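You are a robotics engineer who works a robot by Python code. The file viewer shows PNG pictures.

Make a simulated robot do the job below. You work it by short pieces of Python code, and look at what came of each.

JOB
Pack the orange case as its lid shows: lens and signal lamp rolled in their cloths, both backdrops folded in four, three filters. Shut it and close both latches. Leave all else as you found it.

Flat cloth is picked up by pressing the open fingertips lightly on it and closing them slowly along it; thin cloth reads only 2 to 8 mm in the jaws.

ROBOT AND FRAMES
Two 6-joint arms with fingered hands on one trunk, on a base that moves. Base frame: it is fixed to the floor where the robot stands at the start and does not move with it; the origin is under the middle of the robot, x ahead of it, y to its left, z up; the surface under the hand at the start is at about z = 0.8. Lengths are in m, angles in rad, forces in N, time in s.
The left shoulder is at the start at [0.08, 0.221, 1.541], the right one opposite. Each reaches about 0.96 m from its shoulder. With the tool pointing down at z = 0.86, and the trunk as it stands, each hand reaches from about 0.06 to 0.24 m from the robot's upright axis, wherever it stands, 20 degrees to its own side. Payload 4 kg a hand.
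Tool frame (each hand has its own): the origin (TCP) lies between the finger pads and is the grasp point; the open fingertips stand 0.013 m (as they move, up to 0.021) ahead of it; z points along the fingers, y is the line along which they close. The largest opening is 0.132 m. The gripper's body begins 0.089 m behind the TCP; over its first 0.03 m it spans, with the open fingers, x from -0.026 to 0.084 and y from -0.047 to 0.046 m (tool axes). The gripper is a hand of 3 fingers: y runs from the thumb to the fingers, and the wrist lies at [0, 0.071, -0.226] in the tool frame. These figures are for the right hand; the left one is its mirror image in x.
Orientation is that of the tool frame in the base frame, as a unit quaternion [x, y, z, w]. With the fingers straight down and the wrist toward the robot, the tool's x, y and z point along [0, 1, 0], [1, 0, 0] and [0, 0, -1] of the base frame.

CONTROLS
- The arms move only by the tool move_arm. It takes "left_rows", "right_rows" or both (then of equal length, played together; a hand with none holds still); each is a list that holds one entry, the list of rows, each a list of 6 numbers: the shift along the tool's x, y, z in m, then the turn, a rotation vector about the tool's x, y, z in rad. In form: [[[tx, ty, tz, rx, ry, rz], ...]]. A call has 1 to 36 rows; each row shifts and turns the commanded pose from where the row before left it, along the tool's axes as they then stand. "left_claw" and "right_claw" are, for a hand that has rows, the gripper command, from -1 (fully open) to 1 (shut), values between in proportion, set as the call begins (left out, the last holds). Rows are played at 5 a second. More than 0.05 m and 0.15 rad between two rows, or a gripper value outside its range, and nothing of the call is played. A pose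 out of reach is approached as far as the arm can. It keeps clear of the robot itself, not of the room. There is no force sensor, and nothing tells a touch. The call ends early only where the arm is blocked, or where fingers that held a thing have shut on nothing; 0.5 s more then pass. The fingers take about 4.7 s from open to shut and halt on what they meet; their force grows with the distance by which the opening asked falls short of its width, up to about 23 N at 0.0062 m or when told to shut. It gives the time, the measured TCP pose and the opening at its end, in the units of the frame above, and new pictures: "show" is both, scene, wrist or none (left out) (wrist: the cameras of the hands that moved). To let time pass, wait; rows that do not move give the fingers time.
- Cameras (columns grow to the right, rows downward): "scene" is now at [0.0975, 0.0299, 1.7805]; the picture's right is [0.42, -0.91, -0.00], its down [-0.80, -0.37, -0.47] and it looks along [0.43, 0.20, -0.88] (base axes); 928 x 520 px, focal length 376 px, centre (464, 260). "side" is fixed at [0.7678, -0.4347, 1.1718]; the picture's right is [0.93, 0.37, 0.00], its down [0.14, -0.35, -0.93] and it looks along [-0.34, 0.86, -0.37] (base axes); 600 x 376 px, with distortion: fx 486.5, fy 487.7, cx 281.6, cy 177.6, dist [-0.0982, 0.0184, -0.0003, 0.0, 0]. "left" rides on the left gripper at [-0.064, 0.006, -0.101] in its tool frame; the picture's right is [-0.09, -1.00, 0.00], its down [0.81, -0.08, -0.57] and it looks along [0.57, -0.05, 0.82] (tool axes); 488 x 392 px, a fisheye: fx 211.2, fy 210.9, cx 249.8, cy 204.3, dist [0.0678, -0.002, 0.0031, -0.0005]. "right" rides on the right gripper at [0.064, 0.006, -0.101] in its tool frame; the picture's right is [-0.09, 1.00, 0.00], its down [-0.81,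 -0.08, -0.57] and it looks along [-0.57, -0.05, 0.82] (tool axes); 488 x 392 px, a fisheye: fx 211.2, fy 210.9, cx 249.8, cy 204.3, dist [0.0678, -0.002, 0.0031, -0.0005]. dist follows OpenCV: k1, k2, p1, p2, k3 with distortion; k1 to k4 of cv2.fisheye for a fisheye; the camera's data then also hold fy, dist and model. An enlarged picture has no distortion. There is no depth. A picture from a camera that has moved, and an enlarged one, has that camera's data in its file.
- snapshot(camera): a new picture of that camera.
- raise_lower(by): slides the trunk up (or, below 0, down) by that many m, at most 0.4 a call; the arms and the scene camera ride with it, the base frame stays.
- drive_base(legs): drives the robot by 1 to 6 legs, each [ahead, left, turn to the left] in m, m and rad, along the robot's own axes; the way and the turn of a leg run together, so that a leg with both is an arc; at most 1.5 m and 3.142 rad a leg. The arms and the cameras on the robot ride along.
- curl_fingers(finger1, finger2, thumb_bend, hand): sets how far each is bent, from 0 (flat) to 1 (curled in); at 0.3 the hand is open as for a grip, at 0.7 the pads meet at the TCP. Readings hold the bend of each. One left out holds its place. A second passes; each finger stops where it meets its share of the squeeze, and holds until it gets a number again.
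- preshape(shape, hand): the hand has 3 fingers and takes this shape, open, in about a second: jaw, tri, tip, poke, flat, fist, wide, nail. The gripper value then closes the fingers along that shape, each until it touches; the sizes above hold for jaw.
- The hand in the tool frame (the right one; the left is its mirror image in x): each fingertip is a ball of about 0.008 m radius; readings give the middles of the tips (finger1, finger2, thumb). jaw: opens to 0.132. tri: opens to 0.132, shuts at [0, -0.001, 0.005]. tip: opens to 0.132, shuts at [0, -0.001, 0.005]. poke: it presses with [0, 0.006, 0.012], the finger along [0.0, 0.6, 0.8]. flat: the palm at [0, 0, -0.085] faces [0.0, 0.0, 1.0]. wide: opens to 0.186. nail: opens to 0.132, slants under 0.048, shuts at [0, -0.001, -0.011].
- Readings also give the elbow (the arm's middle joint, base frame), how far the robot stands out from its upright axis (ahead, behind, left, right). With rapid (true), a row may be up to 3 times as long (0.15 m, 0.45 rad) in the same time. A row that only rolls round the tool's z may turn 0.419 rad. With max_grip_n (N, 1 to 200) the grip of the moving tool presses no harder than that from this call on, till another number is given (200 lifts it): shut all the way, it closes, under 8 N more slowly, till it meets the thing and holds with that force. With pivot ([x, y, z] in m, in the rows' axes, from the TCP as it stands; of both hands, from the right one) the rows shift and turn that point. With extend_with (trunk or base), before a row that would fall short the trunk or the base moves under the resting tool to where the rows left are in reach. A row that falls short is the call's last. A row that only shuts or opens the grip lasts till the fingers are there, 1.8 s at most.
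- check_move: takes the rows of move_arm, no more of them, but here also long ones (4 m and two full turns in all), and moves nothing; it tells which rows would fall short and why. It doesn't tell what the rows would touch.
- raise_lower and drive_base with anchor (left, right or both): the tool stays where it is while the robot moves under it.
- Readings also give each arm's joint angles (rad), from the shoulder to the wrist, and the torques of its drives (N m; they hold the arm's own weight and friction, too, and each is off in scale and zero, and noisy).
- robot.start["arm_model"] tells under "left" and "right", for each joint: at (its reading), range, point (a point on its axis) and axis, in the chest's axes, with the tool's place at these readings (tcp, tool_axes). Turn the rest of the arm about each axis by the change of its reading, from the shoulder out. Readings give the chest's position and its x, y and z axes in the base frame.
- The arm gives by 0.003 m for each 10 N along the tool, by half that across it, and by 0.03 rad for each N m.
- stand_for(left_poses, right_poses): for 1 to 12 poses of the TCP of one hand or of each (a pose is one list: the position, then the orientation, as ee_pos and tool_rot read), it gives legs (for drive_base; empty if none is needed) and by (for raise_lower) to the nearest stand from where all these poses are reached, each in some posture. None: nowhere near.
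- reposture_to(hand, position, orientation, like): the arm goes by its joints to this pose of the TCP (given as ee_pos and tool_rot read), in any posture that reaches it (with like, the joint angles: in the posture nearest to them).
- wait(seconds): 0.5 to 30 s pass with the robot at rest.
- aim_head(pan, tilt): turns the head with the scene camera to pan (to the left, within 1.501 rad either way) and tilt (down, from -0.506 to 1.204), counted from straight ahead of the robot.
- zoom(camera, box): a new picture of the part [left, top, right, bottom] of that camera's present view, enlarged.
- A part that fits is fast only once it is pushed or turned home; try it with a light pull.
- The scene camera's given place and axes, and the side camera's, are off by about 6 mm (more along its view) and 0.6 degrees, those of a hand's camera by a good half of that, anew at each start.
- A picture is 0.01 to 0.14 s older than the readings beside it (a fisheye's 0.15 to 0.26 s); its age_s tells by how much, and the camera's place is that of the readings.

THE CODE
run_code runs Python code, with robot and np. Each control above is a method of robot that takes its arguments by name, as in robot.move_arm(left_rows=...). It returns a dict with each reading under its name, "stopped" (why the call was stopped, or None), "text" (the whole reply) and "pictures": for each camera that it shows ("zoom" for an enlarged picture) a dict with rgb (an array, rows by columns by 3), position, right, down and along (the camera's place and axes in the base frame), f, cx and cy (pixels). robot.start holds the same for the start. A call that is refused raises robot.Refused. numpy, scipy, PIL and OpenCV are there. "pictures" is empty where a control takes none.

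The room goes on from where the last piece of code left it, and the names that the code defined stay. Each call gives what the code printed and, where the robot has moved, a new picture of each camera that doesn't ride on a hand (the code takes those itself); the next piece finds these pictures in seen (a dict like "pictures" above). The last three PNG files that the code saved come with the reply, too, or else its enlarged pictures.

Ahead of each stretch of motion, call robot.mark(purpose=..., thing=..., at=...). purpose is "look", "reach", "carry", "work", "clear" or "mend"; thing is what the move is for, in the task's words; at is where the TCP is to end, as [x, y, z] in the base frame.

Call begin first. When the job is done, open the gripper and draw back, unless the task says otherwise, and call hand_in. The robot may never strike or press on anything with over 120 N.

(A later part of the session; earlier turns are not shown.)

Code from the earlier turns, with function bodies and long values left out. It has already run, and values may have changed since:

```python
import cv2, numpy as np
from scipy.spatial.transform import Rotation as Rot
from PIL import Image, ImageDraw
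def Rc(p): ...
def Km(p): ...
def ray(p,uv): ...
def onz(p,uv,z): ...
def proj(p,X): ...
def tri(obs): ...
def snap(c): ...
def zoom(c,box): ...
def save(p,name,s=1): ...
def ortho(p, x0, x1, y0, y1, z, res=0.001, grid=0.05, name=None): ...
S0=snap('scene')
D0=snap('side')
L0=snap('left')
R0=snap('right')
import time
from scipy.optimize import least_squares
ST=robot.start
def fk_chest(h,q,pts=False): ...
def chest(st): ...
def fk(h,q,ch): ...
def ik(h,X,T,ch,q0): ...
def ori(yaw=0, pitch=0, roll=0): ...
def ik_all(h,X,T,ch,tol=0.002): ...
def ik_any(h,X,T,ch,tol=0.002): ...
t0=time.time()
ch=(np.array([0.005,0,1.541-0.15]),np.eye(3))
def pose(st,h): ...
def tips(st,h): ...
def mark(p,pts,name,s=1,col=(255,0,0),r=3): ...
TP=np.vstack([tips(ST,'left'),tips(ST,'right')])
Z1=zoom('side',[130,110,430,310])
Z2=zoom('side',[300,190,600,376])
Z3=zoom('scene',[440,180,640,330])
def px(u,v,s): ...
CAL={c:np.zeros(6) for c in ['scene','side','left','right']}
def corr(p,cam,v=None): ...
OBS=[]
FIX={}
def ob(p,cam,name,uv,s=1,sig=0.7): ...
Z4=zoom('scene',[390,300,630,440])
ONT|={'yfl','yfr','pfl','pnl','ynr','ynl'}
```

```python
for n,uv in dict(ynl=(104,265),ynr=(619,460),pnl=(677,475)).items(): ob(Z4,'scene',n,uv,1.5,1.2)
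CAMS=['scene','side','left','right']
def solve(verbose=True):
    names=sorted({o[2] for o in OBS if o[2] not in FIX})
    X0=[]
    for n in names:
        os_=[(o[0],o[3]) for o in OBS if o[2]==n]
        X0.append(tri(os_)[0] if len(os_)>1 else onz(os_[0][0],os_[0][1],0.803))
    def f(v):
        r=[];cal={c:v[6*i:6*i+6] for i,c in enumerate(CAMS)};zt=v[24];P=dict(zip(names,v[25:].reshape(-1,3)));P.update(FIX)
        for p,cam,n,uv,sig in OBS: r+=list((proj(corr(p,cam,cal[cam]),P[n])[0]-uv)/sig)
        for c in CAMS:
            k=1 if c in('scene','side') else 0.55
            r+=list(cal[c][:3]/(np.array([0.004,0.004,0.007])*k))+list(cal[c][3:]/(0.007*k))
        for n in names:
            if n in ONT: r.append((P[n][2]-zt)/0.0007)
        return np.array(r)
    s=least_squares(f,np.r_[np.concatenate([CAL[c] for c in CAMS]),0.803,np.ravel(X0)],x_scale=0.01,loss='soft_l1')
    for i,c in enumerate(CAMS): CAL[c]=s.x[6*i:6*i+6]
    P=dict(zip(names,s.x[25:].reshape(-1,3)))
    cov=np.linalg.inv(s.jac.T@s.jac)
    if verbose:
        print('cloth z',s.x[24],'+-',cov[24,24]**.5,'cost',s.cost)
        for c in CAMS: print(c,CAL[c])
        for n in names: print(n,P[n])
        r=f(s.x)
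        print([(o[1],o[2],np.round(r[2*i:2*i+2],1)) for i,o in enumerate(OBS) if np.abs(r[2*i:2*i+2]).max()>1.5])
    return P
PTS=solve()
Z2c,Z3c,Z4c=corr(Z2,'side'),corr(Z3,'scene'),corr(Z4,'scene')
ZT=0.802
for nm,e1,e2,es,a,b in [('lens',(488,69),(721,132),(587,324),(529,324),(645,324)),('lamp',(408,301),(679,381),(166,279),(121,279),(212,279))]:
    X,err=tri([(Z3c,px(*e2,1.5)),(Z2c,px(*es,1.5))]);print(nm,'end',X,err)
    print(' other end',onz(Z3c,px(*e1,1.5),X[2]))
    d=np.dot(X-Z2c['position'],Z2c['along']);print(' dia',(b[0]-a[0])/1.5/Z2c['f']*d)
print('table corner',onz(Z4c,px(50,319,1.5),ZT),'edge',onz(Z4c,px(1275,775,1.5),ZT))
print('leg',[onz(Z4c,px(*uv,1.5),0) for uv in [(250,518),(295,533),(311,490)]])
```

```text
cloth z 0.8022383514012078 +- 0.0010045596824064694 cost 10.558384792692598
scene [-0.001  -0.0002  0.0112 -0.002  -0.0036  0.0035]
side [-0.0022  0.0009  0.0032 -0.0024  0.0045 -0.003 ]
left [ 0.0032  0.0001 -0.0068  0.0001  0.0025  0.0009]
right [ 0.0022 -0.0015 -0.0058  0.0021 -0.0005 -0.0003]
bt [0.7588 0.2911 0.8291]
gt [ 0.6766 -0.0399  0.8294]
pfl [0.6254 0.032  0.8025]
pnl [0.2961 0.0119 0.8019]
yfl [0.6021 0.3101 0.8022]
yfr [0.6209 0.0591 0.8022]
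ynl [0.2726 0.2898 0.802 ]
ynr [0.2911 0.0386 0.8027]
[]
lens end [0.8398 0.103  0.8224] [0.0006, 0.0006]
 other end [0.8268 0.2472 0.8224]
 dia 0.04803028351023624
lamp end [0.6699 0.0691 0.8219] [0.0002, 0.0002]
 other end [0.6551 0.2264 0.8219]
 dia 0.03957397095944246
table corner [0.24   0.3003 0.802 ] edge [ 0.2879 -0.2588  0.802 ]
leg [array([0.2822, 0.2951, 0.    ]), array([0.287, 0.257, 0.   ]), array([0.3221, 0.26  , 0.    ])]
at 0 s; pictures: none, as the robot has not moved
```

```python
from scipy.interpolate import PchipInterpolator
from scipy.spatial.transform import Slerp
ZT=0.801
CMD={h:pose(ST,h) for h in ['left','right']}
TIPLOG=[]
def upd(r,sync=()):
    global ST
    ST=r
    for h in ['left','right']:
        TIPLOG.append((h,r[h+'_shape'],r[h+'_width'],np.array(r[h+'_fingertips']),r[h+'_bend']))
    for h in sync: CMD[h]=pose(r,h)
    return r
def show(hs=('left','right')):
    for h in hs:
        X,T=pose(ST,h);c,C=CMD[h]
        print(h,'X',X,'err mm',np.round((X-c)*1000,1),'rot err',np.round(Rot.from_matrix(T@C.T).as_rotvec(),3),'w',ST[h+'_width'],'q',ST[h+'_joint angles'])
    print('t',ST['t'],'stopped',ST['stopped'],'chest',ST['chest position'],'base',ST['robot x, y, heading'])
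def dense(start,wps,n=400):
    # wps: list of (X,T); smooth curve through them; returns samples and a cost measure
    P=[start[0]]+[np.array(w[0],float) for w in wps];Q=[start[1]]+[w[1] for w in wps]
    c=[max(np.linalg.norm(P[i+1]-P[i])/0.045,Rot.from_matrix(Q[i].T@Q[i+1]).magnitude()/0.14,1e-3) for i in range(len(P)-1)]
    s=np.r_[0,np.cumsum(c)];u=np.linspace(0,s[-1],n)
    X=PchipInterpolator(s,np.array(P))(u) if len(P)>2 else P[0]+np.outer(u/s[-1],P[1]-P[0])
    T=Slerp(s,Rot.from_matrix(np.array(Q)))(np.clip(u,0,s[-1])).as_matrix()
    return X,T
def path(start,wps,v=0.04,w=0.135,n=None,ease=True):
    X,T=dense(start,wps)
    d=np.maximum(np.linalg.norm(np.diff(X,axis=0),axis=1)/v,(Rot.from_matrix(T[:-1]).inv()*Rot.from_matrix(T[1:])).magnitude()/w)
    s=np.r_[0,np.cumsum(d+1e-9)];L=s[-1]
    m=max(1,int(np.ceil(L+(1 if ease and L>2 else 0)-1e-6))) if n is None else n
    wt=np.ones(m)
    if ease and m>2: wt[0]=wt[-1]=0.5
    u=np.clip(np.cumsum(wt)/wt.sum()*L,0,L)
    Xs=np.c_[[np.interp(u,s,X[:,k]) for k in range(3)]].T
    Ts=Slerp(s,Rot.from_matrix(T))(u).as_matrix()
    return list(zip(Xs,Ts))
def torows(start,ps):
    X,T=start;rows=[]
    for x,t in ps:
        rows.append([float(a) for a in np.r_[T.T@(x-X),Rot.from_matrix(T.T@t).as_rotvec()]]);X,T=x,t
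    return rows
def sim(h,ps,ch=None,q=None,verbose=True):
    ch=ch or chest(ST);q=np.array(ST[h+'_joint angles']) if q is None else q;Q=[];E=[];el=[]
    for x,t in ps:
        q,e=ik(h,x,t,ch,q);Q.append(q);E.append(e);el.append(fk(h,q,ch)[2][3])
    Q=np.array(Q);el=np.array(el)
    if verbose: print(h,len(ps),'rows; max err %.4f at %d'%(max(E),np.argmax(E)),'\n qmin',Q.min(0).round(2),'qmax',Q.max(0).round(2),'\n qend',q.round(2),'lowest elbow',el[el[:,2].argmin()].round(2))
    return q
def plan(left=None,right=None,**kw):
    W={h:w for h,w in (('left',left),('right',right)) if w}
    n=kw.pop('n',None) or max(len(path(CMD[h],w,**kw)) for h,w in W.items())
    return {h:path(CMD[h],w,n=n,**kw) for h,w in W.items()}
def check(P):
    for h in P: sim(h,P[h])
    print(robot.check_move(**{h+'_rows':[torows(CMD[h],P[h][:36])] for h in P})['text'][:900])
def play(P,claw=None,quiet=False,**kw):
    n=len(next(iter(P.values())));k=int(np.ceil(n/36));sz=int(np.ceil(n/k))
    for i in range(0,n,sz):
        a={h+'_rows':[torows(CMD[h],P[h][i:i+sz])] for h in P}
        if claw is not None and i==0:
            for h in P:
                c=claw.get(h) if isinstance(claw,dict) else claw
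                if c is not None: a[h+'_claw']=float(c)
        r=upd(robot.move_arm(**a,**kw))
        for h in P: CMD[h]=P[h][min(i+sz,n)-1]
        if r['stopped']:
            print('STOPPED',r['stopped']);show(list(P));raise RuntimeError('stopped')
    if not quiet: show(list(P))
    return r
def cw(w): return 1-2*w/0.132
LENS=np.array([0.8333,0.175,0.8235]);LAMP=np.array([0.6625,0.148,0.8215])
for dz in [-0.2,-0.25,-0.3,-0.35]:
    ch=(np.array([0.005,0,1.541+dz]),np.eye(3))
    for p in [0,5,10,15]:
        q,e=ik('left',LENS+[0,0,0.008],ori(-173,-p),ch,[0,0.6,0,0.5,0,-1,2.8]);print(dz,p,round(e,4),q.round(2))
```

```text
-0.2 0 0.0416 [-0.02  1.14  0.    0.03  0.22 -0.41  3.  ]
-0.2 5 0.0373 [-0.02  1.12  0.    0.03  0.22 -0.34  3.  ]
-0.2 10 0.0359 [-0.02  1.11  0.    0.03  0.22 -0.27  3.  ]
-0.2 15 0.0373 [-0.03  1.09  0.    0.03  0.22 -0.19  3.  ]
-0.25 0 0.0418 [-0.01  1.21  0.    0.03  0.21 -0.53  3.  ]
-0.25 5 0.0414 [-0.02  1.2   0.    0.03  0.21 -0.47  3.  ]
-0.25 10 0.0486 [-0.01  0.86  0.    0.69  0.17 -0.69  3.  ]
-0.25 15 0.048 [-0.02  0.76  0.    0.86  0.17 -0.65  3.  ]
-0.3 0 0.0454 [-0.01  1.28  0.    0.03  0.2  -0.64  3.  ]
-0.3 5 0.0528 [-0.01  0.96  0.    0.68  0.16 -0.87  3.  ]
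-0.3 10 0.0525 [-0.02  0.84  0.    0.89  0.15 -0.85  3.  ]
-0.3 15 0.0515 [-0.02  0.75  0.    1.01  0.14 -0.8   3.  ]
-0.35 0 0.05 [-0.01  1.36  0.    0.03  0.18 -0.74  3.  ]
-0.35 5 0.056 [-0.02  0.95  0.    0.85  0.13 -1.02  3.  ]
-0.35 10 0.0553 [-0.02  0.85  0.    1.    0.12 -0.98  3.  ]
-0.35 15 0.0542 [-0.02  0.78  0.    1.11  0.12 -0.92  3.  ]
at 0 s; pictures: none, as the robot has not moved
```

```python
for dz in [-0.2,-0.25,-0.3,-0.35]:
    ch=(np.array([0.005,0,1.541+dz]),np.eye(3))
    for p in [0,5,10,15]:
        q,e=ik('left',LENS+[0,0,0.008],ori(-173,-p),ch,[0,0.6,0,0.5,0,-1,-2.8]);print(dz,p,round(e,4),q.round(2))
P=plan(left=[([0.575,0.33,0.97],ori(-30)),([0.62,0.19,0.99],ori(-170))],right=[([0.50,-0.07,0.97],ori(30)),([0.41,-0.07,0.99],ori(175))])
check(P)
```

```text
-0.2 0 0.0157 [-0.08  1.06  0.    0.21 -0.24 -0.55 -2.79]
-0.2 5 0.0049 [-0.08  1.05  0.    0.21 -0.3  -0.49 -2.73]
-0.2 10 0.0 [-0.09  0.9   0.    0.49 -0.31 -0.55 -2.74]
-0.2 15 0.0 [-0.1   0.79  0.    0.66 -0.35 -0.54 -2.71]
-0.25 0 0.0024 [-0.08  1.14  0.    0.21 -0.21 -0.66 -2.82]
-0.25 5 0.0 [-0.08  0.94  0.    0.58 -0.21 -0.76 -2.84]
-0.25 10 0.0 [-0.09  0.84  0.    0.75 -0.24 -0.75 -2.83]
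-0.25 15 0.0 [-0.1   0.76  0.    0.87 -0.28 -0.71 -2.8 ]
-0.3 0 0.0 [-0.08  1.03  0.    0.57 -0.16 -0.92 -2.89]
-0.3 5 0.0 [-0.08  0.92  0.    0.77 -0.18 -0.93 -2.88]
-0.3 10 0.0 [-0.09  0.84  0.    0.9  -0.21 -0.89 -2.87]
-0.3 15 0.0 [-0.1   0.77  0.    1.01 -0.24 -0.84 -2.85]
-0.35 0 0.0 [-0.08  1.03  0.    0.71 -0.15 -1.07 -2.92]
-0.35 5 0.0 [-0.08  0.94  0.    0.88 -0.17 -1.05 -2.91]
-0.35 10 0.0 [-0.09  0.86  0.    1.   -0.19 -1.02 -2.9 ]
-0.35 15 0.0 [-0.1   0.79  0.    1.1  -0.22 -0.96 -2.89]
left 24 rows; max err 0.0245 at 3 
 qmin [-0.1   0.24  0.    0.68 -0.7  -2.01 -2.85] qmax [ 0.24  0.66  0.    1.52 -0.19 -1.09 -0.32] 
 qend [-0.09  0.25  0.    1.51 -0.19 -1.09 -2.85] lowest elbow [0.21 0.21 1.19]
right 24 rows; max err 0.1968 at 23 
 qmin [-0.67  0.65  0.    0.03 -0.78 -2.01 -2.16] qmax [-0.29  0.98  0.    0.66  0.16 -1.25  0.24] 
 qend [-0.62  0.91  0.    0.03 -0.63 -1.25 -2.16] lowest elbow [ 0.33 -0.15  1.27]
left hand would fall short: row 2, 3, 4 (row 2: joint 5 at its end (1 is at the shoulder); short by 0.02 m and 0.122 rad; another posture of the arm reaches the last pose; with extend_with the robot looks for a place from which the rows are in reach)
right hand would fall short: row 1, 2, 3, 4, 5, 6, 7, 8, 9, 10, 12 (row 1: joint 5 at its end (1 is at the shoulder); short by 0.012 m and 0.07 rad; another posture of the arm reaches the last pose; with extend_with the robot looks for a place from which the rows are in reach)
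left fingertips at the last pose, as now bent (base frame): [[0.543, 0.188, 0.986], [0.547, 0.164, 0.986], [0.692, 0.202, 0.988]]
right fingertips at the last pose, as now bent (base frame): [[0.333, -0.076, 0.986], [0.336, -0.053, 0.986], [0.483, -0.077, 0.987]]
at 0 s; pictures: scene, side
```

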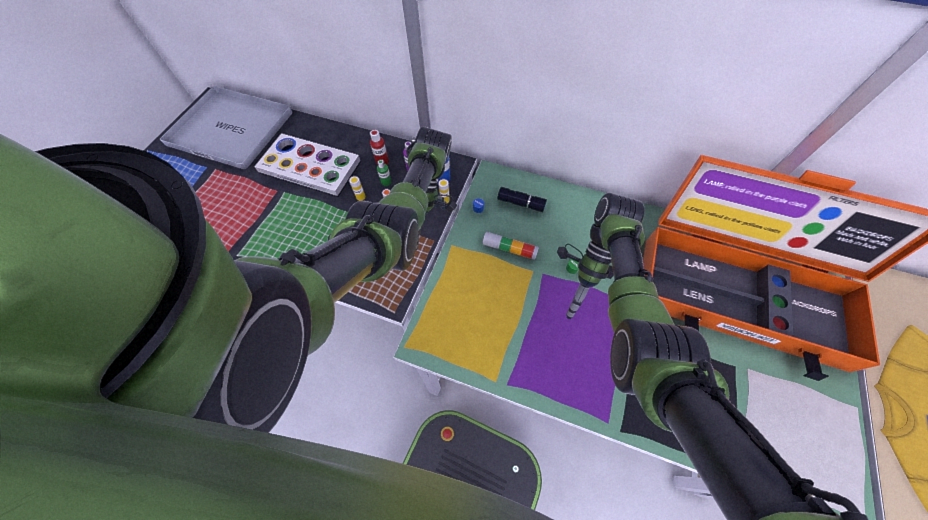

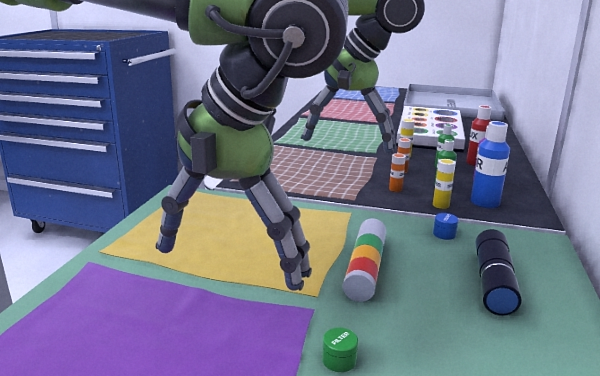

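```python
_ik=ik
def ik(h,X,T,ch,q0):
    q0=np.array(q0,float);q0[3]=max(q0[3],0.4);return _ik(h,X,T,ch,q0)
def lean(T,deg,hd=0):
    # lean the fingers forward (along heading hd) by deg
    a=np.array([np.sin(np.radians(hd)),-np.cos(np.radians(hd)),0])
    return Rot.from_rotvec(a*np.radians(deg)).as_matrix()@T
P=plan(left=[([0.585,0.335,0.965],lean(ori(-10),15)),([0.61,0.25,0.99],lean(ori(-90),10)),([0.64,0.18,0.98],lean(ori(-172),5))],
       right=[([0.545,-0.07,0.955],lean(ori(10),16)),([0.48,-0.07,0.985],lean(ori(90),16)),([0.42,-0.075,0.97],lean(ori(175),0))])
check(P)
```

```text
left 25 rows; max err 0.0145 at 1 
 qmin [-0.12  0.24  0.    0.78 -0.71 -2.01 -2.84] qmax [ 0.24  0.6   0.    1.5  -0.18 -0.95 -0.3 ] 
 qend [-0.11  0.25  0.    1.47 -0.2  -0.95 -2.84] lowest elbow [0.2  0.21 1.19]
right 25 rows; max err 0.0292 at 5 
 qmin [-0.59 -0.19  0.    0.81 -0.78 -2.01 -2.5 ] qmax [-0.29  0.58  0.    1.96  0.16 -1.19  0.28] 
 qend [-0.51 -0.19  0.    1.96 -0.4  -1.19 -2.5 ] lowest elbow [ 0.08 -0.22  1.16]
left hand would fall short: row 1, 2, 3 (row 1: joint 5 at its end (1 is at the shoulder); short by 0.007 m and 0.035 rad; another posture of the arm reaches the last pose; with extend_with the robot looks for a place from which the rows are in reach)
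right hand would fall short: row 1, 2, 3, 4, 5, 6, 7, 8, 9, 10, 11, 12, 14 (row 1: joint 5 at its end (1 is at the shoulder); short by 0.01 m and 0.07 rad; another posture of the arm reaches the last pose; with extend_with the robot looks for a place from which the rows are in reach)
left fingertips at the last pose, as now bent (base frame): [[0.564, 0.181, 0.97], [0.567, 0.157, 0.97], [0.712, 0.189, 0.984]]
right fingertips at the last pose, as now bent (base frame): [[0.344, -0.082, 0.966], [0.346, -0.058, 0.966], [0.493, -0.083, 0.967]]
at 0 s; pictures: scene, side
```

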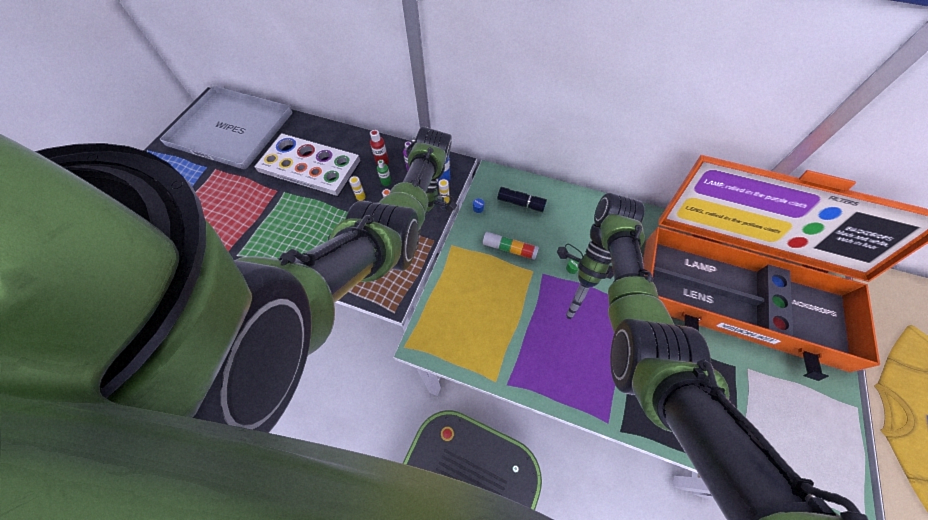

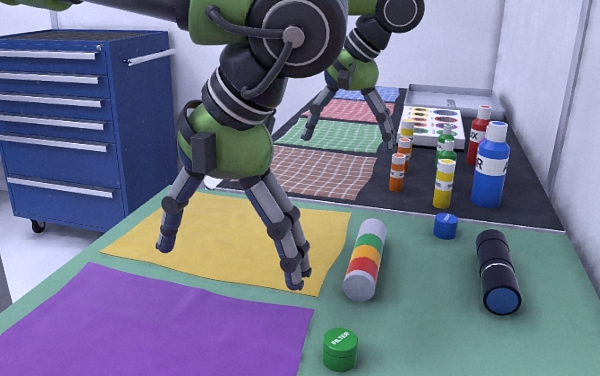

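```python
def jwps(h,goals,q0=None,ch=None,start=None,k=10):
    # way by joint interpolation through the goal poses; returns pose waypoints
    ch=ch or chest(ST);q=np.array(ST[h+'_joint angles']) if q0 is None else q0;start=start or CMD[h]
    Qs=[q];off=[]
    x,t,_=fk(h,q,ch);off.append((start[0]-x,Rot.from_matrix(start[1]@t.T).as_rotvec()))
    for g in goals:
        seed=g[2] if len(g)>2 else Qs[-1]
        qq,e=ik(h,g[0],g[1],ch,seed)
        if e>0.002: print('!! ik',h,e,qq)
        Qs.append(qq);x,t,_=fk(h,qq,ch);off.append((np.array(g[0])-x,Rot.from_matrix(g[1]@t.T).as_rotvec()))
    Qs=np.array(Qs);s=np.r_[0,np.cumsum(np.abs(np.diff(Qs,axis=0)).max(1)+1e-3)]
    u=np.linspace(0,s[-1],k*len(goals)+1)[1:]
    F=lambda A: PchipInterpolator(s,np.array(A))(u)
    out=[]
    for qq,dx,dr in zip(F(Qs),F([o[0] for o in off]),F([o[1] for o in off])):
        x,t,_=fk(h,qq,ch);out.append((x+dx,Rot.from_rotvec(dr).as_matrix()@t))
    return out
def lowest(ps,w=0.132):
    loc=np.array([[0.02,w/2+0.016,0.015],[-0.02,w/2+0.016,0.015],[0,-w/2-0.016,0.015]])
    return np.array([ (x+loc@t.T)[:,2].min() for x,t in ps])
wl=jwps('left',[([0.64,0.18,0.98],lean(ori(-172),5),[0,0.3,0,1.4,-0.2,-1,-2.8])])
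wr=jwps('right',[([0.42,-0.075,0.97],ori(175),[-0.5,-0.2,0,1.9,-0.4,-1.2,-2.5])])
P=plan(left=wl,right=wr)
for h in P: print(np.c_[np.array([p[0] for p in P[h]]),lowest(P[h])][::2])
check(P)
```

```text
[[0.5807 0.3576 0.9144 0.8972]
 [0.6012 0.3297 0.9121 0.8853]
 [0.6166 0.3017 0.9134 0.8778]
 [0.6266 0.2749 0.9167 0.8734]
 [0.6314 0.2505 0.9214 0.8723]
 [0.6326 0.2291 0.9265 0.874 ]
 [0.6312 0.2115 0.9314 0.8782]
 [0.6285 0.1979 0.9361 0.8853]
 [0.6258 0.1884 0.9409 0.8951]
 [0.6252 0.1827 0.9463 0.9076]
 [0.626  0.18   0.9531 0.9233]
 [0.6305 0.1793 0.9626 0.9424]
 [0.6377 0.1797 0.976  0.9554]]
[[ 0.565  -0.0593  0.9133  0.8962]
 [ 0.5684 -0.0382  0.905   0.878 ]
 [ 0.5659 -0.0187  0.9017  0.865 ]
 [ 0.5581 -0.0021  0.9023  0.8571]
 [ 0.5449  0.0104  0.9046  0.8527]
 [ 0.5276  0.0177  0.9085  0.8523]
 [ 0.5077  0.0202  0.9127  0.8551]
 [ 0.487   0.0167  0.9172  0.8614]
 [ 0.4671  0.008   0.9222  0.8711]
 [ 0.4497 -0.0058  0.9284  0.8842]
 [ 0.4358 -0.024   0.9367  0.901 ]
 [ 0.426  -0.0455  0.9485  0.9221]
 [ 0.4207 -0.0688  0.9651  0.948 ]]
left 26 rows; max err 0.0000 at 24 
 qmin [-0.11  0.25  0.    0.62 -0.21 -1.94 -2.84] qmax [ 0.24  0.67  0.    1.47 -0.17 -0.95 -0.31] 
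 qend [-0.11  0.25  0.    1.47 -0.2  -0.95 -2.84] lowest elbow [0.21 0.21 1.19]
right 26 rows; max err 0.0000 at 18 
 qmin [-0.51 -0.19  0.    0.71 -0.4  -1.98 -2.5 ] qmax [-0.28  0.62  0.    1.96  0.18 -1.19  0.24] 
 qend [-0.51 -0.19  0.    1.96 -0.4  -1.19 -2.5 ] lowest elbow [ 0.08 -0.22  1.16]
every row is in reach
left fingertips at the last pose, as now bent (base frame): [[0.564, 0.181, 0.97], [0.567, 0.157, 0.97], [0.713, 0.189, 0.984]]
right fingertips at the last pose, as now bent (base frame): [[0.344, -0.081, 0.966], [0.346, -0.057, 0.966], [0.493, -0.082, 0.967]]
at 0 s; pictures: scene, side
```

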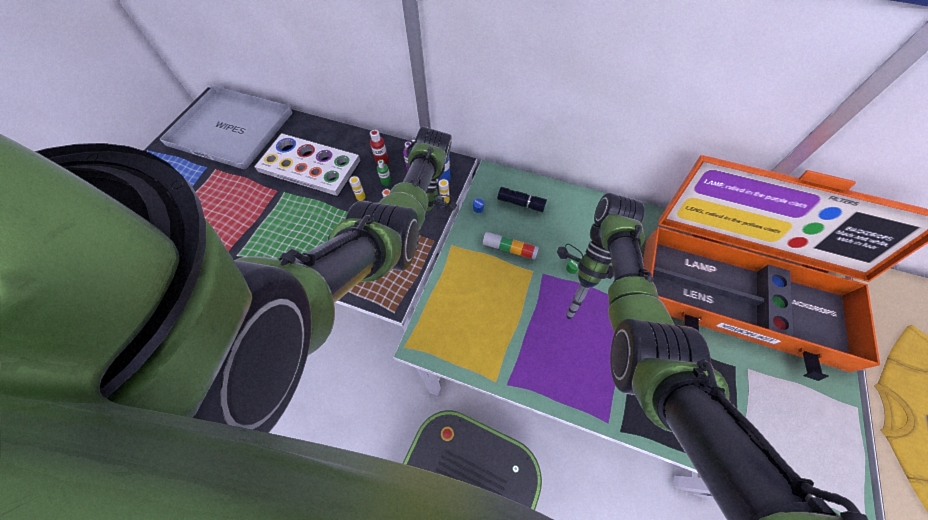

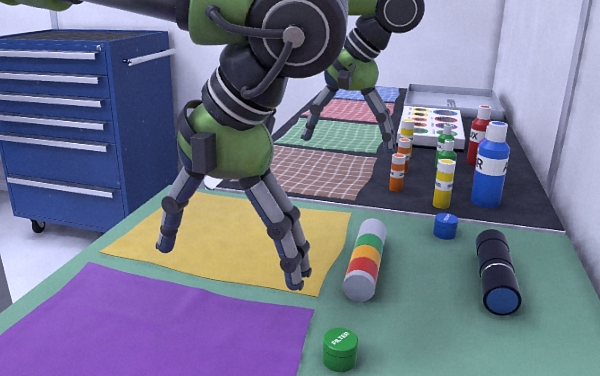

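```python
def bump(ps,hz,a=0.15):
    n=len(ps);return [(x+[0,0,hz*np.sin(np.pi*np.clip(((i+1)/n-a)/(1-a),0,1))],t) for i,(x,t) in enumerate(ps)]
P={h:bump(P[h],0.025) for h in P}
for h in P: sim(h,P[h])
robot.mark(purpose='reach',thing='lens',at=[0.833,0.175,0.83])
play(P,claw={'left':cw(0.08),'right':cw(0.045)})
upd(robot.raise_lower(by=-0.27,anchor='both'));show()
upd(robot.aim_head(pan=0.0,tilt=0.98));print(ST['left_fingertips'],ST['right_fingertips'],ST['left_bend'],ST['right_bend'],ST['stands out'])
save(snap('left'),'a.png',2)
```

```text
left 26 rows; max err 0.0000 at 24 
 qmin [-0.11  0.25  0.    0.62 -0.2  -1.94 -2.84] qmax [ 0.24  0.67  0.    1.47 -0.17 -0.95 -0.31] 
 qend [-0.11  0.25  0.    1.47 -0.2  -0.95 -2.84] lowest elbow [0.21 0.21 1.19]
right 26 rows; max err 0.0000 at 25 
 qmin [-0.51 -0.19  0.    0.71 -0.4  -1.98 -2.5 ] qmax [-0.28  0.62  0.    1.96  0.18 -1.19  0.24] 
 qend [-0.51 -0.19  0.    1.96 -0.4  -1.19 -2.5 ] lowest elbow [ 0.08 -0.22  1.16]
left X [0.638  0.1783 0.9812] err mm [-2.  -1.7  1.2] rot err [ 0.002 -0.002 -0.001] w 0.0812 q [-0.113, 0.237, 0.0, 1.489, -0.208, -0.963, -2.834]
right X [ 0.4185 -0.0756  0.9702] err mm [-1.5 -0.6  0.2] rot err [ 0.003  0.006 -0.003] w 0.0448 q [-0.515, -0.197, 0.0, 1.969, -0.4, -1.199, -2.501]
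t 6.5 stopped None chest [0.0029, 0.0002, 1.5409] base [-0.0002, 0.0026, 0.0]
left X [0.6382 0.1786 0.982 ] err mm [-1.8 -1.4  2. ] rot err [ 0.002 -0.002 -0.001] w 0.0812 q [-0.113, 0.518, 0.0, 1.922, -0.171, -1.665, -2.972]
right X [ 0.4188 -0.0761  0.9702] err mm [-1.2 -1.1  0.2] rot err [-0.    -0.006 -0.002] w 0.0448 q [-0.518, 0.197, 0.0, 2.457, -0.421, -2.009, -2.841]
t 11.1 stopped None chest [0.0033, 0.0003, 1.2722] base [-0.0002, 0.0026, 0.0]
[[-0.012, 0.0464, 0.0051], [0.0125, 0.0476, 0.0049], [-0.0001, -0.049, 0.0053]] [[0.0124, 0.0302, 0.0053], [-0.0118, 0.0298, 0.0046], [0.0006, -0.0318, 0.0038]] [0.46, 0.46, 0.45] [0.56, 0.56, 0.57] [0.71, 0.29, 0.3, 0.32]
at 12 s; pictures: scene, side, a.png
```

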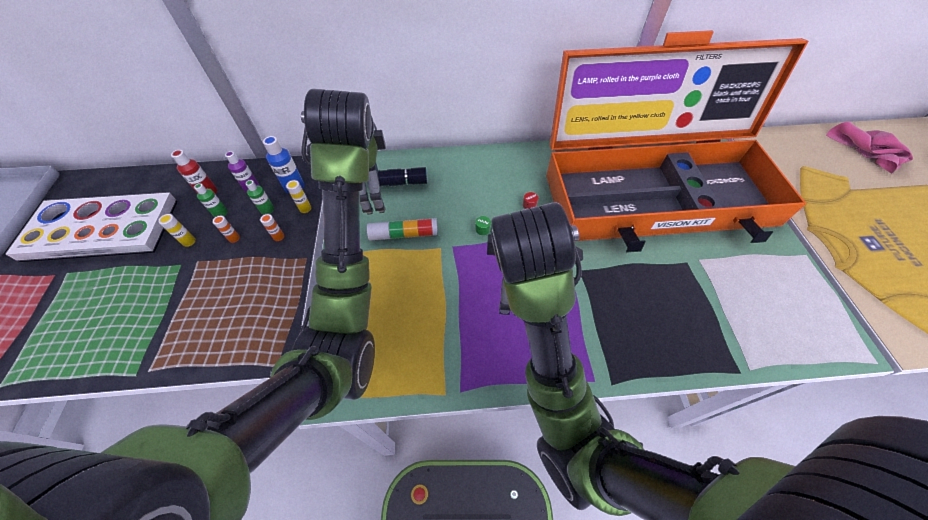

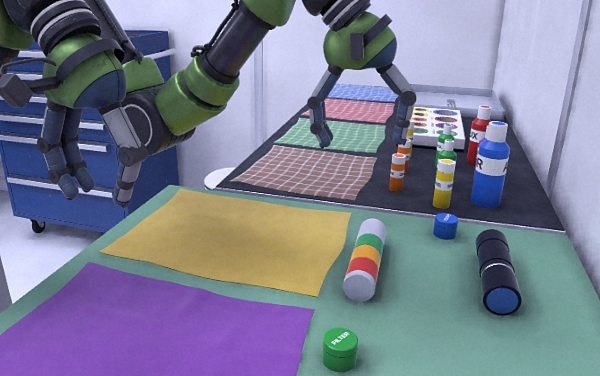

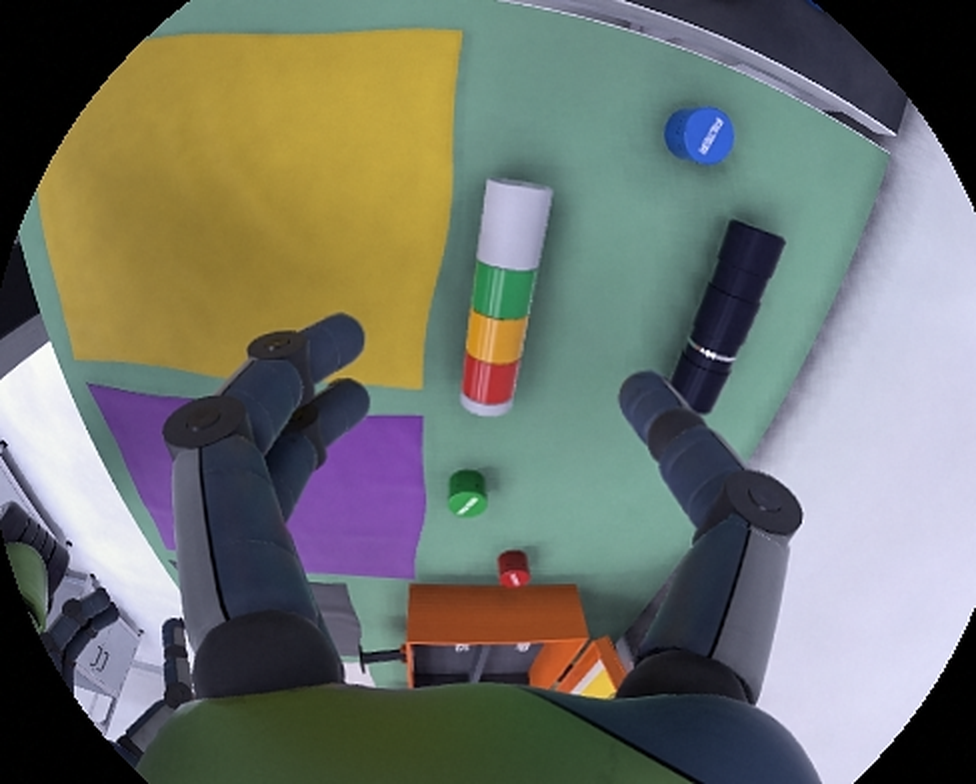

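```python
S1=snap('scene');L1=snap('left');D1=snap('side')
for n,uv in dict(yfl=(462,30),yfr=(421,389),pfl=(423,417),ynr=(75,358),pnl=(88,383),bt=(710,135),gt=(467,499)).items(): ob(L1,'left',n,uv,2,0.7)
ob(L1,'left','redt',(514,575),2,0.7);ob(L1,'left','pfr',(414,578),2,0.7);ob(R0,'right','pfr',(626,476),2,0.6);ONT.add('pfr')
Z5=zoom('scene',[350,150,610,300]);save(Z5,'a.png',1.5)
Z6=zoom('scene',[520,20,840,265]);save(Z6,'b.png',2)
Z7=zoom('scene',[560,220,900,400]);save(Z7,'c.png',1.5)
L1c=corr(L1,'left')
print(onz(L1c,px(760,228,2),0.8235),onz(L1c,px(690,403,2),0.8235),onz(L1c,px(888,152,2),ZT))
```

```text
[0.8305 0.2495 0.8235] [0.8441 0.0977 0.8235] [0.9493 0.3609 0.801 ]
at 12 s; pictures: a.png, b.png, c.png
```

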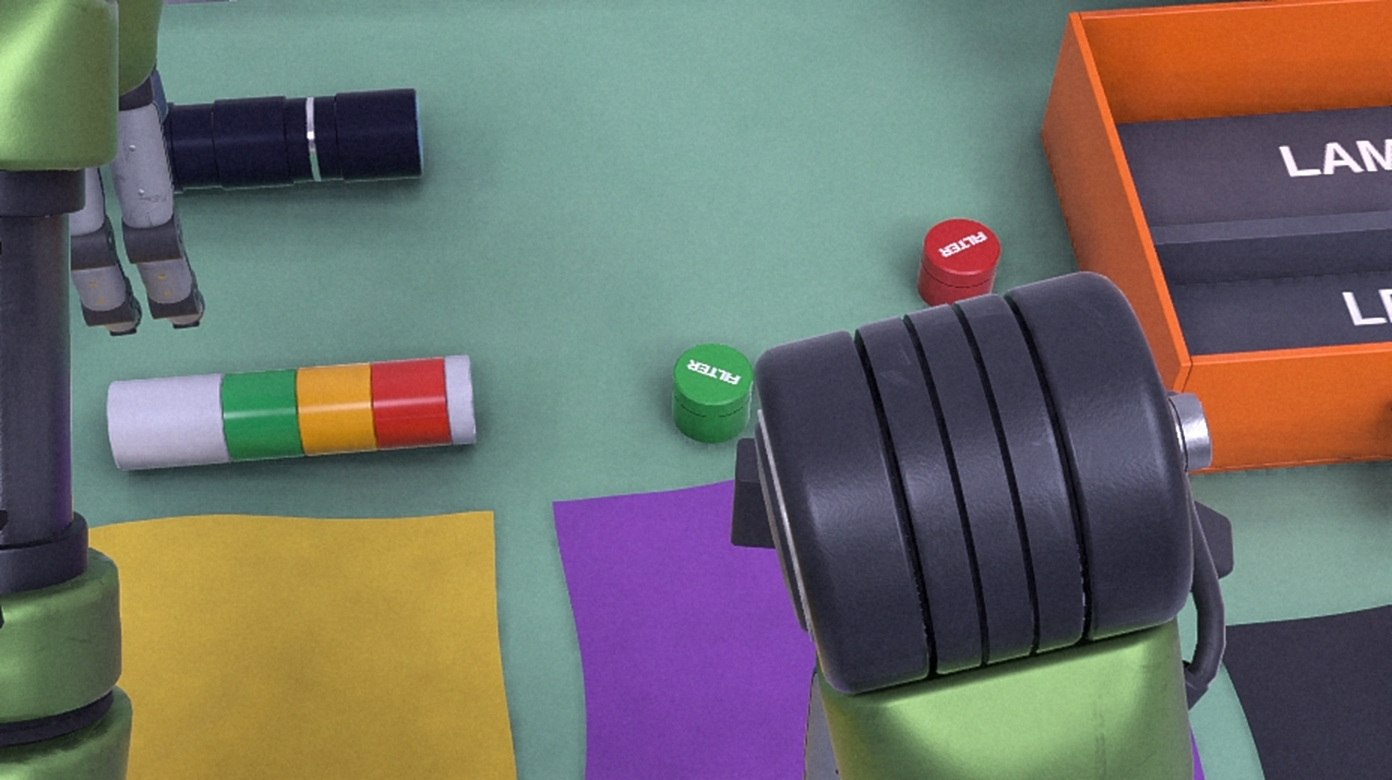

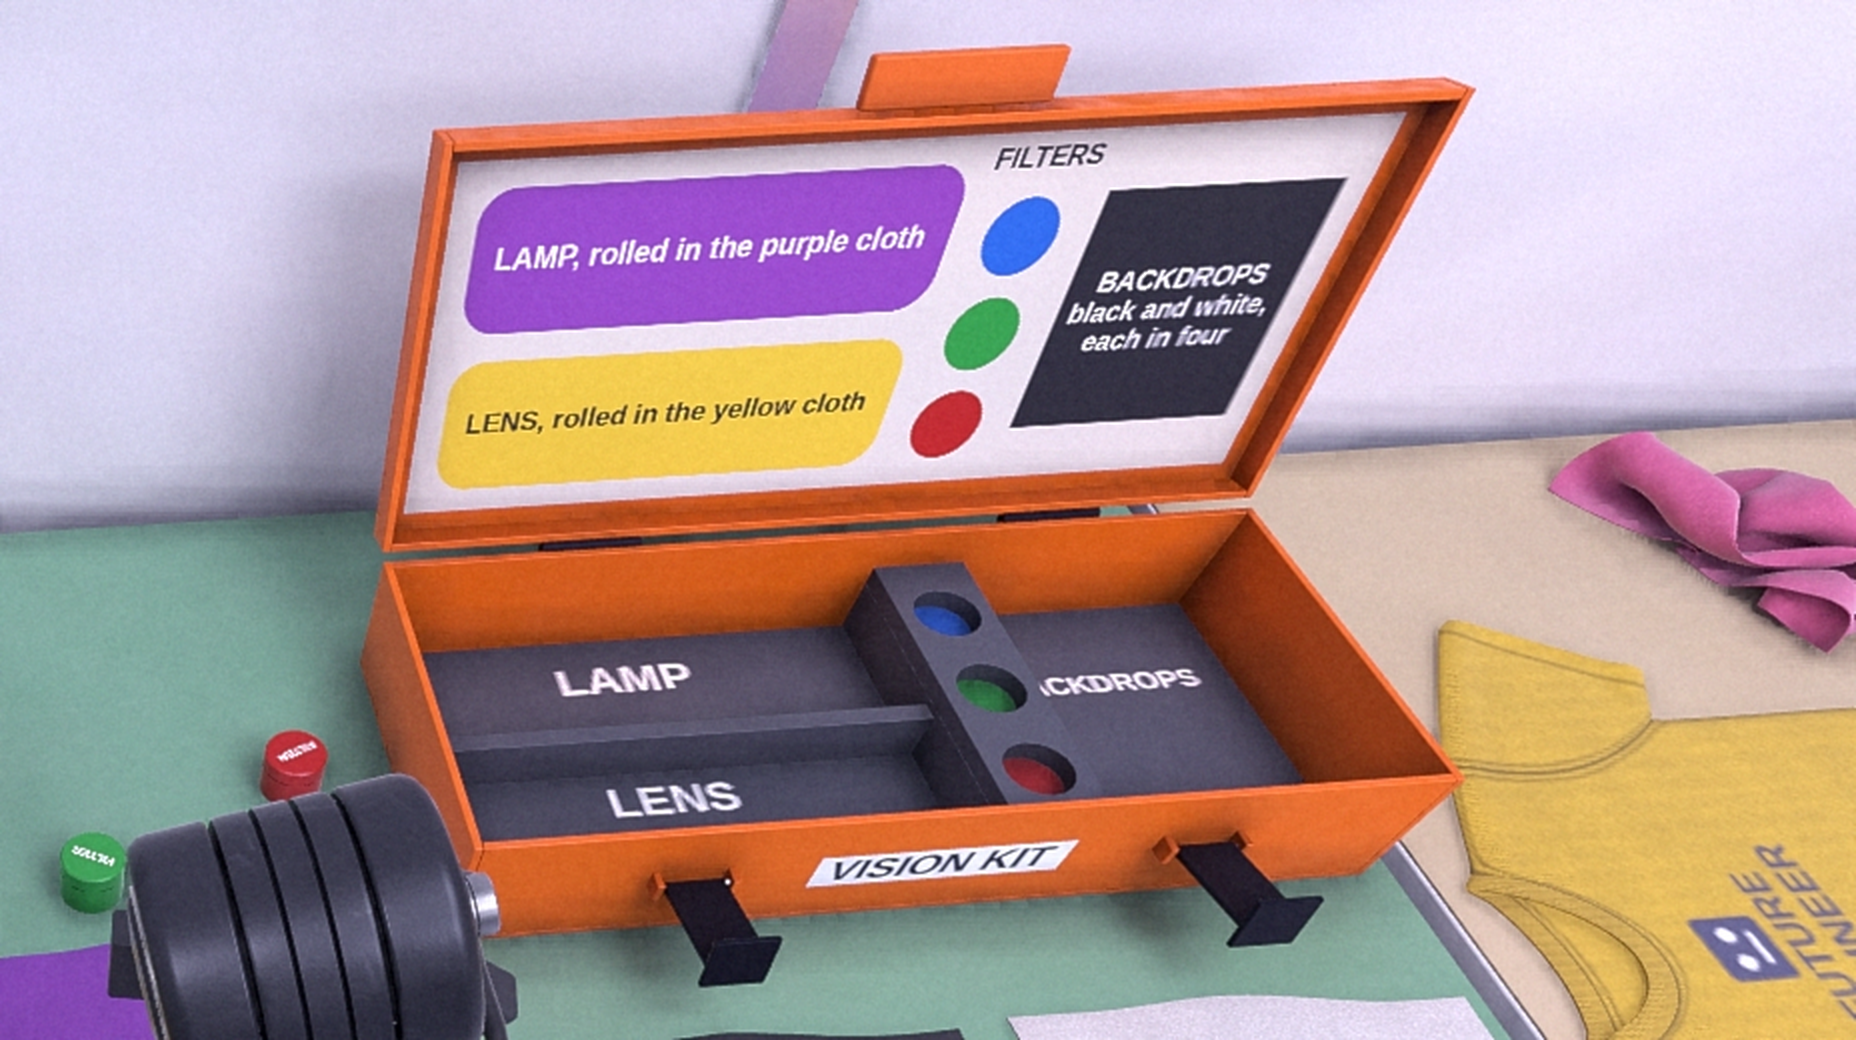

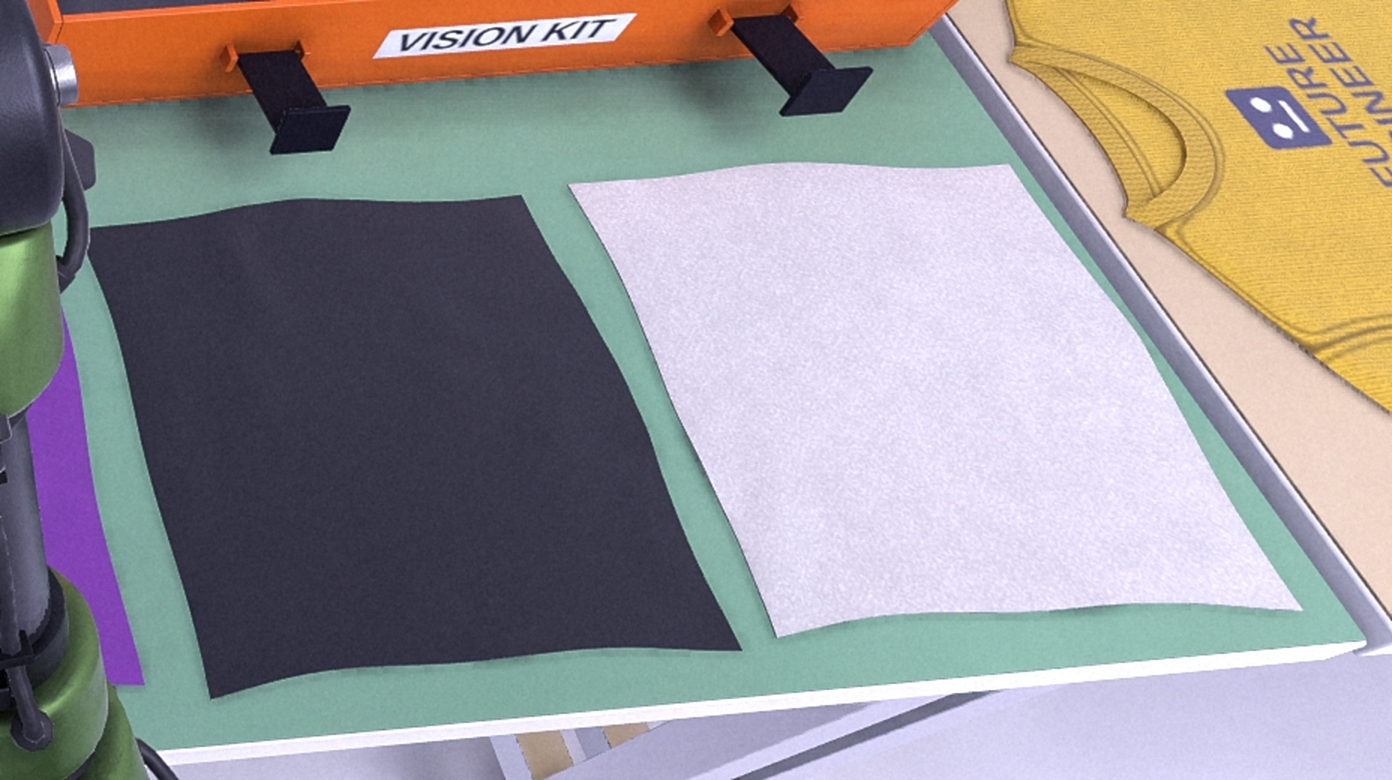

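```python
Z0=dict(S0);Z0.update(f=1223.1,cx=184.5,cy=325.0)
for n,uv in dict(yfr=(493,511),pfl=(553,502),gt=(713,373),redt=(961,247)).items(): ob(Z5,'scene',n,uv,1.5,1.2)
for n,uv in dict(cBL=(385,563),cBR=(1250,509),cFR=(1464,778),cFL=(476,851),cFRb=(1366,875),cBLb=(360,662),wfl=(1008,1016),hB=(947,613),hG=(992,688),hR=(1039,769),
   lidTL=(436,130),tabL=(875,55),tabR=(1071,44),blkBL=(875,570),blkBR=(963,562),flBR=(1181,603),flBL=(846,626),divR=(930,712),la1a=(698,984),la1b=(766,981),la1c=(781,936),la2a=(1228,945),la2b=(1292,941),la2c=(1323,896)).items(): ob(Z6,'scene',n,uv,2,1.0)
for n,uv in dict(cBL=(388,175),cBR=(808,288),cFR=(832,448),cFRb=(766,463),wfl=(568,458),hB=(630,281),hG=(632,322),hR=(633,366),
   lidTL=(474,30),tabL=(686,61),tabR=(784,82),blkBL=(609,250),blkBR=(652,261),flBR=(757,310),flBL=(587,263),divR=(599,320),la2a=(679,471),la2b=(713,481),la2c=(730,472)).items(): ob(Z0,'scene',n,uv,1,1.0)
for n,uv in dict(cFL=(637,580),cFLb=(618,490),cBLb=(859,448),cBL=(909,514),bfl=(514,513)).items(): ob(R0,'right',n,uv,2,0.8)
for n,uv in dict(cFL=(408,644),cFLb=(411,586),cBLb=(575,585),cBL=(588,636)).items(): ob(L1,'left',n,uv,2,0.8)
for n,uv in dict(bfr=(523,196),bnl=(211,698),bnr=(741,650),wfl=(568,184),wfr=(1009,164),wnl=(777,637),wnr=(1302,610),pnr=(144,685)).items(): ob(Z7,'scene',n,uv,1.5,1.0)
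ONT|={'bfl','bfr','bnl','bnr','wfl','wfr','wnl','wnr','pnr','cFLb','cBLb','cFRb'}
OBS=[o for o in OBS if o[2] not in('la1a','la1b','la1c')]
PTS=solve()
```

```text
cloth z 0.8064908248196027 +- 0.0016616761492219579 cost 2606.472214298059
scene [-0.4796  0.0077  0.2156  0.0087  0.5556  0.0056]
side [-0.0037  0.0059  0.0114  0.0066  0.0083 -0.0026]
left [ 0.0025 -0.002  -0.0057 -0.0016 -0.0042 -0.0004]
right [ 0.0017 -0.0043 -0.0079  0.0007 -0.002   0.0003]
bfl [ 0.5578 -0.2402  0.8065]
bfr [ 0.5705 -0.7397  0.8065]
blkBL [0.4224 0.1202 1.2234]
blkBR [0.4201 0.099  1.232 ]
bnl [ 0.2858 -0.1516  0.8065]
bnr [ 0.231  -0.622   0.8065]
bt [0.757  0.2898 0.832 ]
cBL [ 0.8338 -0.1764  0.9089]
cBLb [ 0.8537 -0.2124  0.8066]
cBR [0.4191 0.0227 1.2647]
cFL [ 0.6262 -0.1928  0.9012]
cFLb [ 0.6371 -0.2243  0.8065]
cFR [0.3391 0.0145 1.2551]
cFRb [0.3258 0.038  1.2335]
divR [0.3856 0.1231 1.215 ]
flBL [0.413  0.1275 1.2139]
flBR [0.4034 0.0419 1.2457]
gt [ 0.6746 -0.0351  0.828 ]
hB [0.4075 0.1101 1.2261]
hG [0.3874 0.108  1.2228]
hR [0.366  0.1053 1.2183]
la2a [0.3192 0.0801 1.2171]
la2b [0.317 0.063 1.222]
la2c [0.3223 0.0606 1.2313]
lidTL [0.516  0.2218 1.2424]
pfl [0.6244 0.0345 0.8047]
pfr [ 0.6412 -0.2096  0.8066]
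pnl [0.2983 0.0157 0.8039]
pnr [ 0.2989 -0.1129  0.8065]
redt [ 0.7491 -0.1561  0.8377]
tabL [0.5214 0.1166 1.289 ]
tabR [0.5171 0.0679 1.3092]
wfl [0.3242 0.1098 1.1843]
wfr [ 0.6069 -1.8201  0.8065]
wnl [ 0.2312 -0.672   0.8065]
wnr [ 0.1131 -1.553   0.8065]
yfl [0.6033 0.3086 0.8064]
yfr [0.62   0.0616 0.8043]
ynl [0.3074 0.2954 0.8075]
ynr [0.2955 0.0434 0.8064]
[('side', 'rt0', array([-2.8,  0.1])), ('scene', 'yfl', array([-82.2,  -5.1])), ('scene', 'yfr', array([-92.6,   0.2])), ('scene', 'pfl', array([-96.8,  -0.8])), ('scene', 'bt', array([-104.9,   -7.8])), ('scene', 'rt0', array([-12.1,  -6. ])), ('scene', 'lf1_0', array([-20.5,  -7.4])), ('left', 'ynl', array([-15.1,  -0.1])), ('right', 'ynr', array([-0.1, -2.2])), ('right', 'gt', array([-3.2, -3.5])), ('right', 'rt0', array([2.4, 2.2])), ('right', 'rf1_0', array([-1.3,  3.1])), ('left', 'lt0', array([2.3, 1.5])), ('left', 'lf1_0', array([1.2, 1.6])), ('scene', 'ynr', array([10. ,  1.5])), ('scene', 'pnl', array([ 6.2, -0.2])), ('left', 'redt', array([0.3, 5.4])), ('scene', 'yfr', array([74.4, -6.9])), ('scene', 'pfl', array([70.6, -6.4])), ('scene', 'gt', array([49.5, -2.9])), ('scene', 'cBL', array([-25.7,   2.1])), ('scene', 'cBR', array([-0.1, -2.1])), ('scene', 'cFR', array([-0. ,  2.9])), ('scene', 'cFL', array([13. , -0.1])), ('scene', 'cFRb', array([-0.8,  5.8])), ('scene', 'cBLb', array([-44. ,   6.2])), ('scene', 'hB', array([-0.1, -1.7])), ('scene', 'hR', array([-0. ,  1.7])), ('scene', 'blkBL', array([-0.1, -1.7])), ('scene', 'blkBR', array([-0.1, -1.8])), ('scene', 'flBR', array([-0.1, -2.3])), ('scene', 'flBL', array([-0.1, -1.8])), ('scene', 'la2a', array([-0.1,  2.8])), ('scene', 'la2b', array([-0.1,  3.1])), ('scene', 'la2c', array([-0.1,  2.8])), ('scene', 'cBL', array([190. ,  48.6])), ('scene',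 'cBR', array([-0.2,  8.1])), ('scene', 'cFR', array([  0.4, -10.6])), ('scene', 'wfl', array([17.5, -0.9])), ('scene', 'hB', array([-0.3,  7.3])), ('scene', 'hR', array([ 0.4, -3.2])), ('scene', 'lidTL', array([0.1, 9.1])), ('scene', 'blkBL', array([-0.2, 12. ])), ('scene', 'blkBR', array([-0.2, 11. ])), ('scene', 'flBR', array([-0.3, 13.9])), ('scene', 'flBL', array([-0.3, 16.7])), ('scene', 'divR', array([-0.3,  2.6])), ('scene', 'la2a', array([  0.5, -12. ])), ('scene', 'la2b', array([  0.5, -10.6])), ('scene', 'la2c', array([  0.5, -16.8])), ('right', 'cBLb', array([-0.1,  1.5])), ('right', 'cBL', array([20.4, -0.4])), ('left', 'cFL', array([-6.5, -0.3])), ('left', 'cFLb', array([-0.5, -2. ])), ('left', 'cBL', array([1.3, 7.1]))]
at 12 s; pictures: none, as the robot has not moved
```

```python
Z0.update(f=752.6,cx=0.0,cy=240.0)
for c in CAMS: CAL[c]=np.zeros(6)
PTS=solve()
```

```text
cloth z 0.8022401187550858 +- 0.0008850844540054053 cost 35.0554557402834
scene [-0.0035 -0.0013  0.0095 -0.0023 -0.0009  0.0056]
side [-0.0031  0.0003  0.0012 -0.0032  0.0067 -0.0031]
left [ 0.0022  0.0005 -0.0069  0.002   0.0006  0.0002]
right [ 0.0032 -0.0017 -0.0059 -0.0004 -0.0023 -0.0006]
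bfl [ 0.5587 -0.2489  0.8022]
bfr [ 0.5779 -0.4986  0.8022]
blkBL [ 0.8825 -0.5249  0.8501]
blkBR [ 0.8847 -0.5769  0.8542]
bnl [ 0.3075 -0.2674  0.8022]
bnr [ 0.328  -0.5154  0.8022]
bt [0.7605 0.291  0.8294]
cBL [ 0.8565 -0.2168  0.879 ]
cBLb [ 0.8561 -0.2153  0.8025]
cBR [ 0.9122 -0.7531  0.8705]
cFL [ 0.6367 -0.2325  0.8815]
cFLb [ 0.6396 -0.2325  0.8023]
cFR [ 0.687  -0.7637  0.8772]
cFRb [ 0.6813 -0.7555  0.8023]
divR [ 0.7723 -0.5263  0.841 ]
flBL [ 0.8869 -0.5281  0.8016]
flBR [ 0.902  -0.7445  0.8062]
gt [ 0.6772 -0.0403  0.8292]
hB [ 0.8387 -0.5509  0.8555]
hG [ 0.7775 -0.5571  0.8546]
hR [ 0.7128 -0.5598  0.8569]
la2a [ 0.6063 -0.6295  0.8384]
la2b [ 0.617  -0.6754  0.8268]
la2c [ 0.6125 -0.66    0.871 ]
lidTL [ 0.9271 -0.2101  1.0932]
pfl [0.626  0.0314 0.8025]
pfr [ 0.6437 -0.2175  0.8023]
pnl [0.2961 0.012  0.8017]
pnr [ 0.3135 -0.2383  0.8022]
redt [ 0.754  -0.1603  0.8276]
tabL [ 0.9467 -0.4244  1.1183]
tabR [ 0.9575 -0.5243  1.1182]
wfl [ 0.5859 -0.5266  0.8022]
wfr [ 0.5975 -0.7755  0.8022]
wnl [ 0.334  -0.5345  0.8022]
wnr [ 0.3454 -0.7836  0.8022]
yfl [0.6036 0.3101 0.8021]
yfr [0.6215 0.0584 0.8022]
ynl [0.2734 0.2904 0.8018]
ynr [0.291  0.0389 0.8025]
[('right', 'rf1_0', array([-1.7, -0.1])), ('left', 'lf1_0', array([ 1.6, -0.3])), ('left', 'gt', array([0.4, 3.1])), ('scene', 'cFRb', array([-5.8,  0. ])), ('left', 'cFL', array([-2. , -1.8])), ('left', 'cFLb', array([-0.4, -1.9]))]
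at 12 s; pictures: none, as the robot has not moved
```

```python
LENS=np.array([0.8355,0.174,0.8235])
Tg=lean(ori(-174.5),4,5)
P=plan(left=[([0.79,0.174,0.915],Tg),(LENS+[-0.002,0,0.045],Tg),(LENS+[0,0,0.003],Tg)])
check(P)
robot.mark(purpose='reach',thing='lens',at=list(LENS+[0,0,0.003]))
play(P)
save(snap('left'),'a.png',2);save(zoom('side',[380,130,600,360]),'b.png',1.5)
```

```text
left 8 rows; max err 0.0000 at 7 
 qmin [-0.1   0.56  0.    0.55 -0.17 -1.61 -2.97] qmax [-0.08  0.98  0.    1.82 -0.14 -0.78 -2.89] 
 qend [-0.08  0.98  0.    0.55 -0.17 -0.78 -2.89] lowest elbow [0.31 0.2  0.97]
every row is in reach
left fingertips at the last pose, as now bent (base frame): [[0.786, 0.18, 0.82], [0.788, 0.156, 0.82], [0.883, 0.178, 0.827]]
left X [0.8345 0.1731 0.8279] err mm [-1.  -0.9  1.4] rot err [ 0.002 -0.002 -0.005] w 0.0816 q [-0.084, 0.937, 0.0, 0.654, -0.166, -0.834, -2.904]
t 14.7 stopped None chest [0.0039, 0.0003, 1.2722] base [-0.0002, 0.0026, 0.0]
at 15 s; pictures: scene, side, a.png, b.png
```

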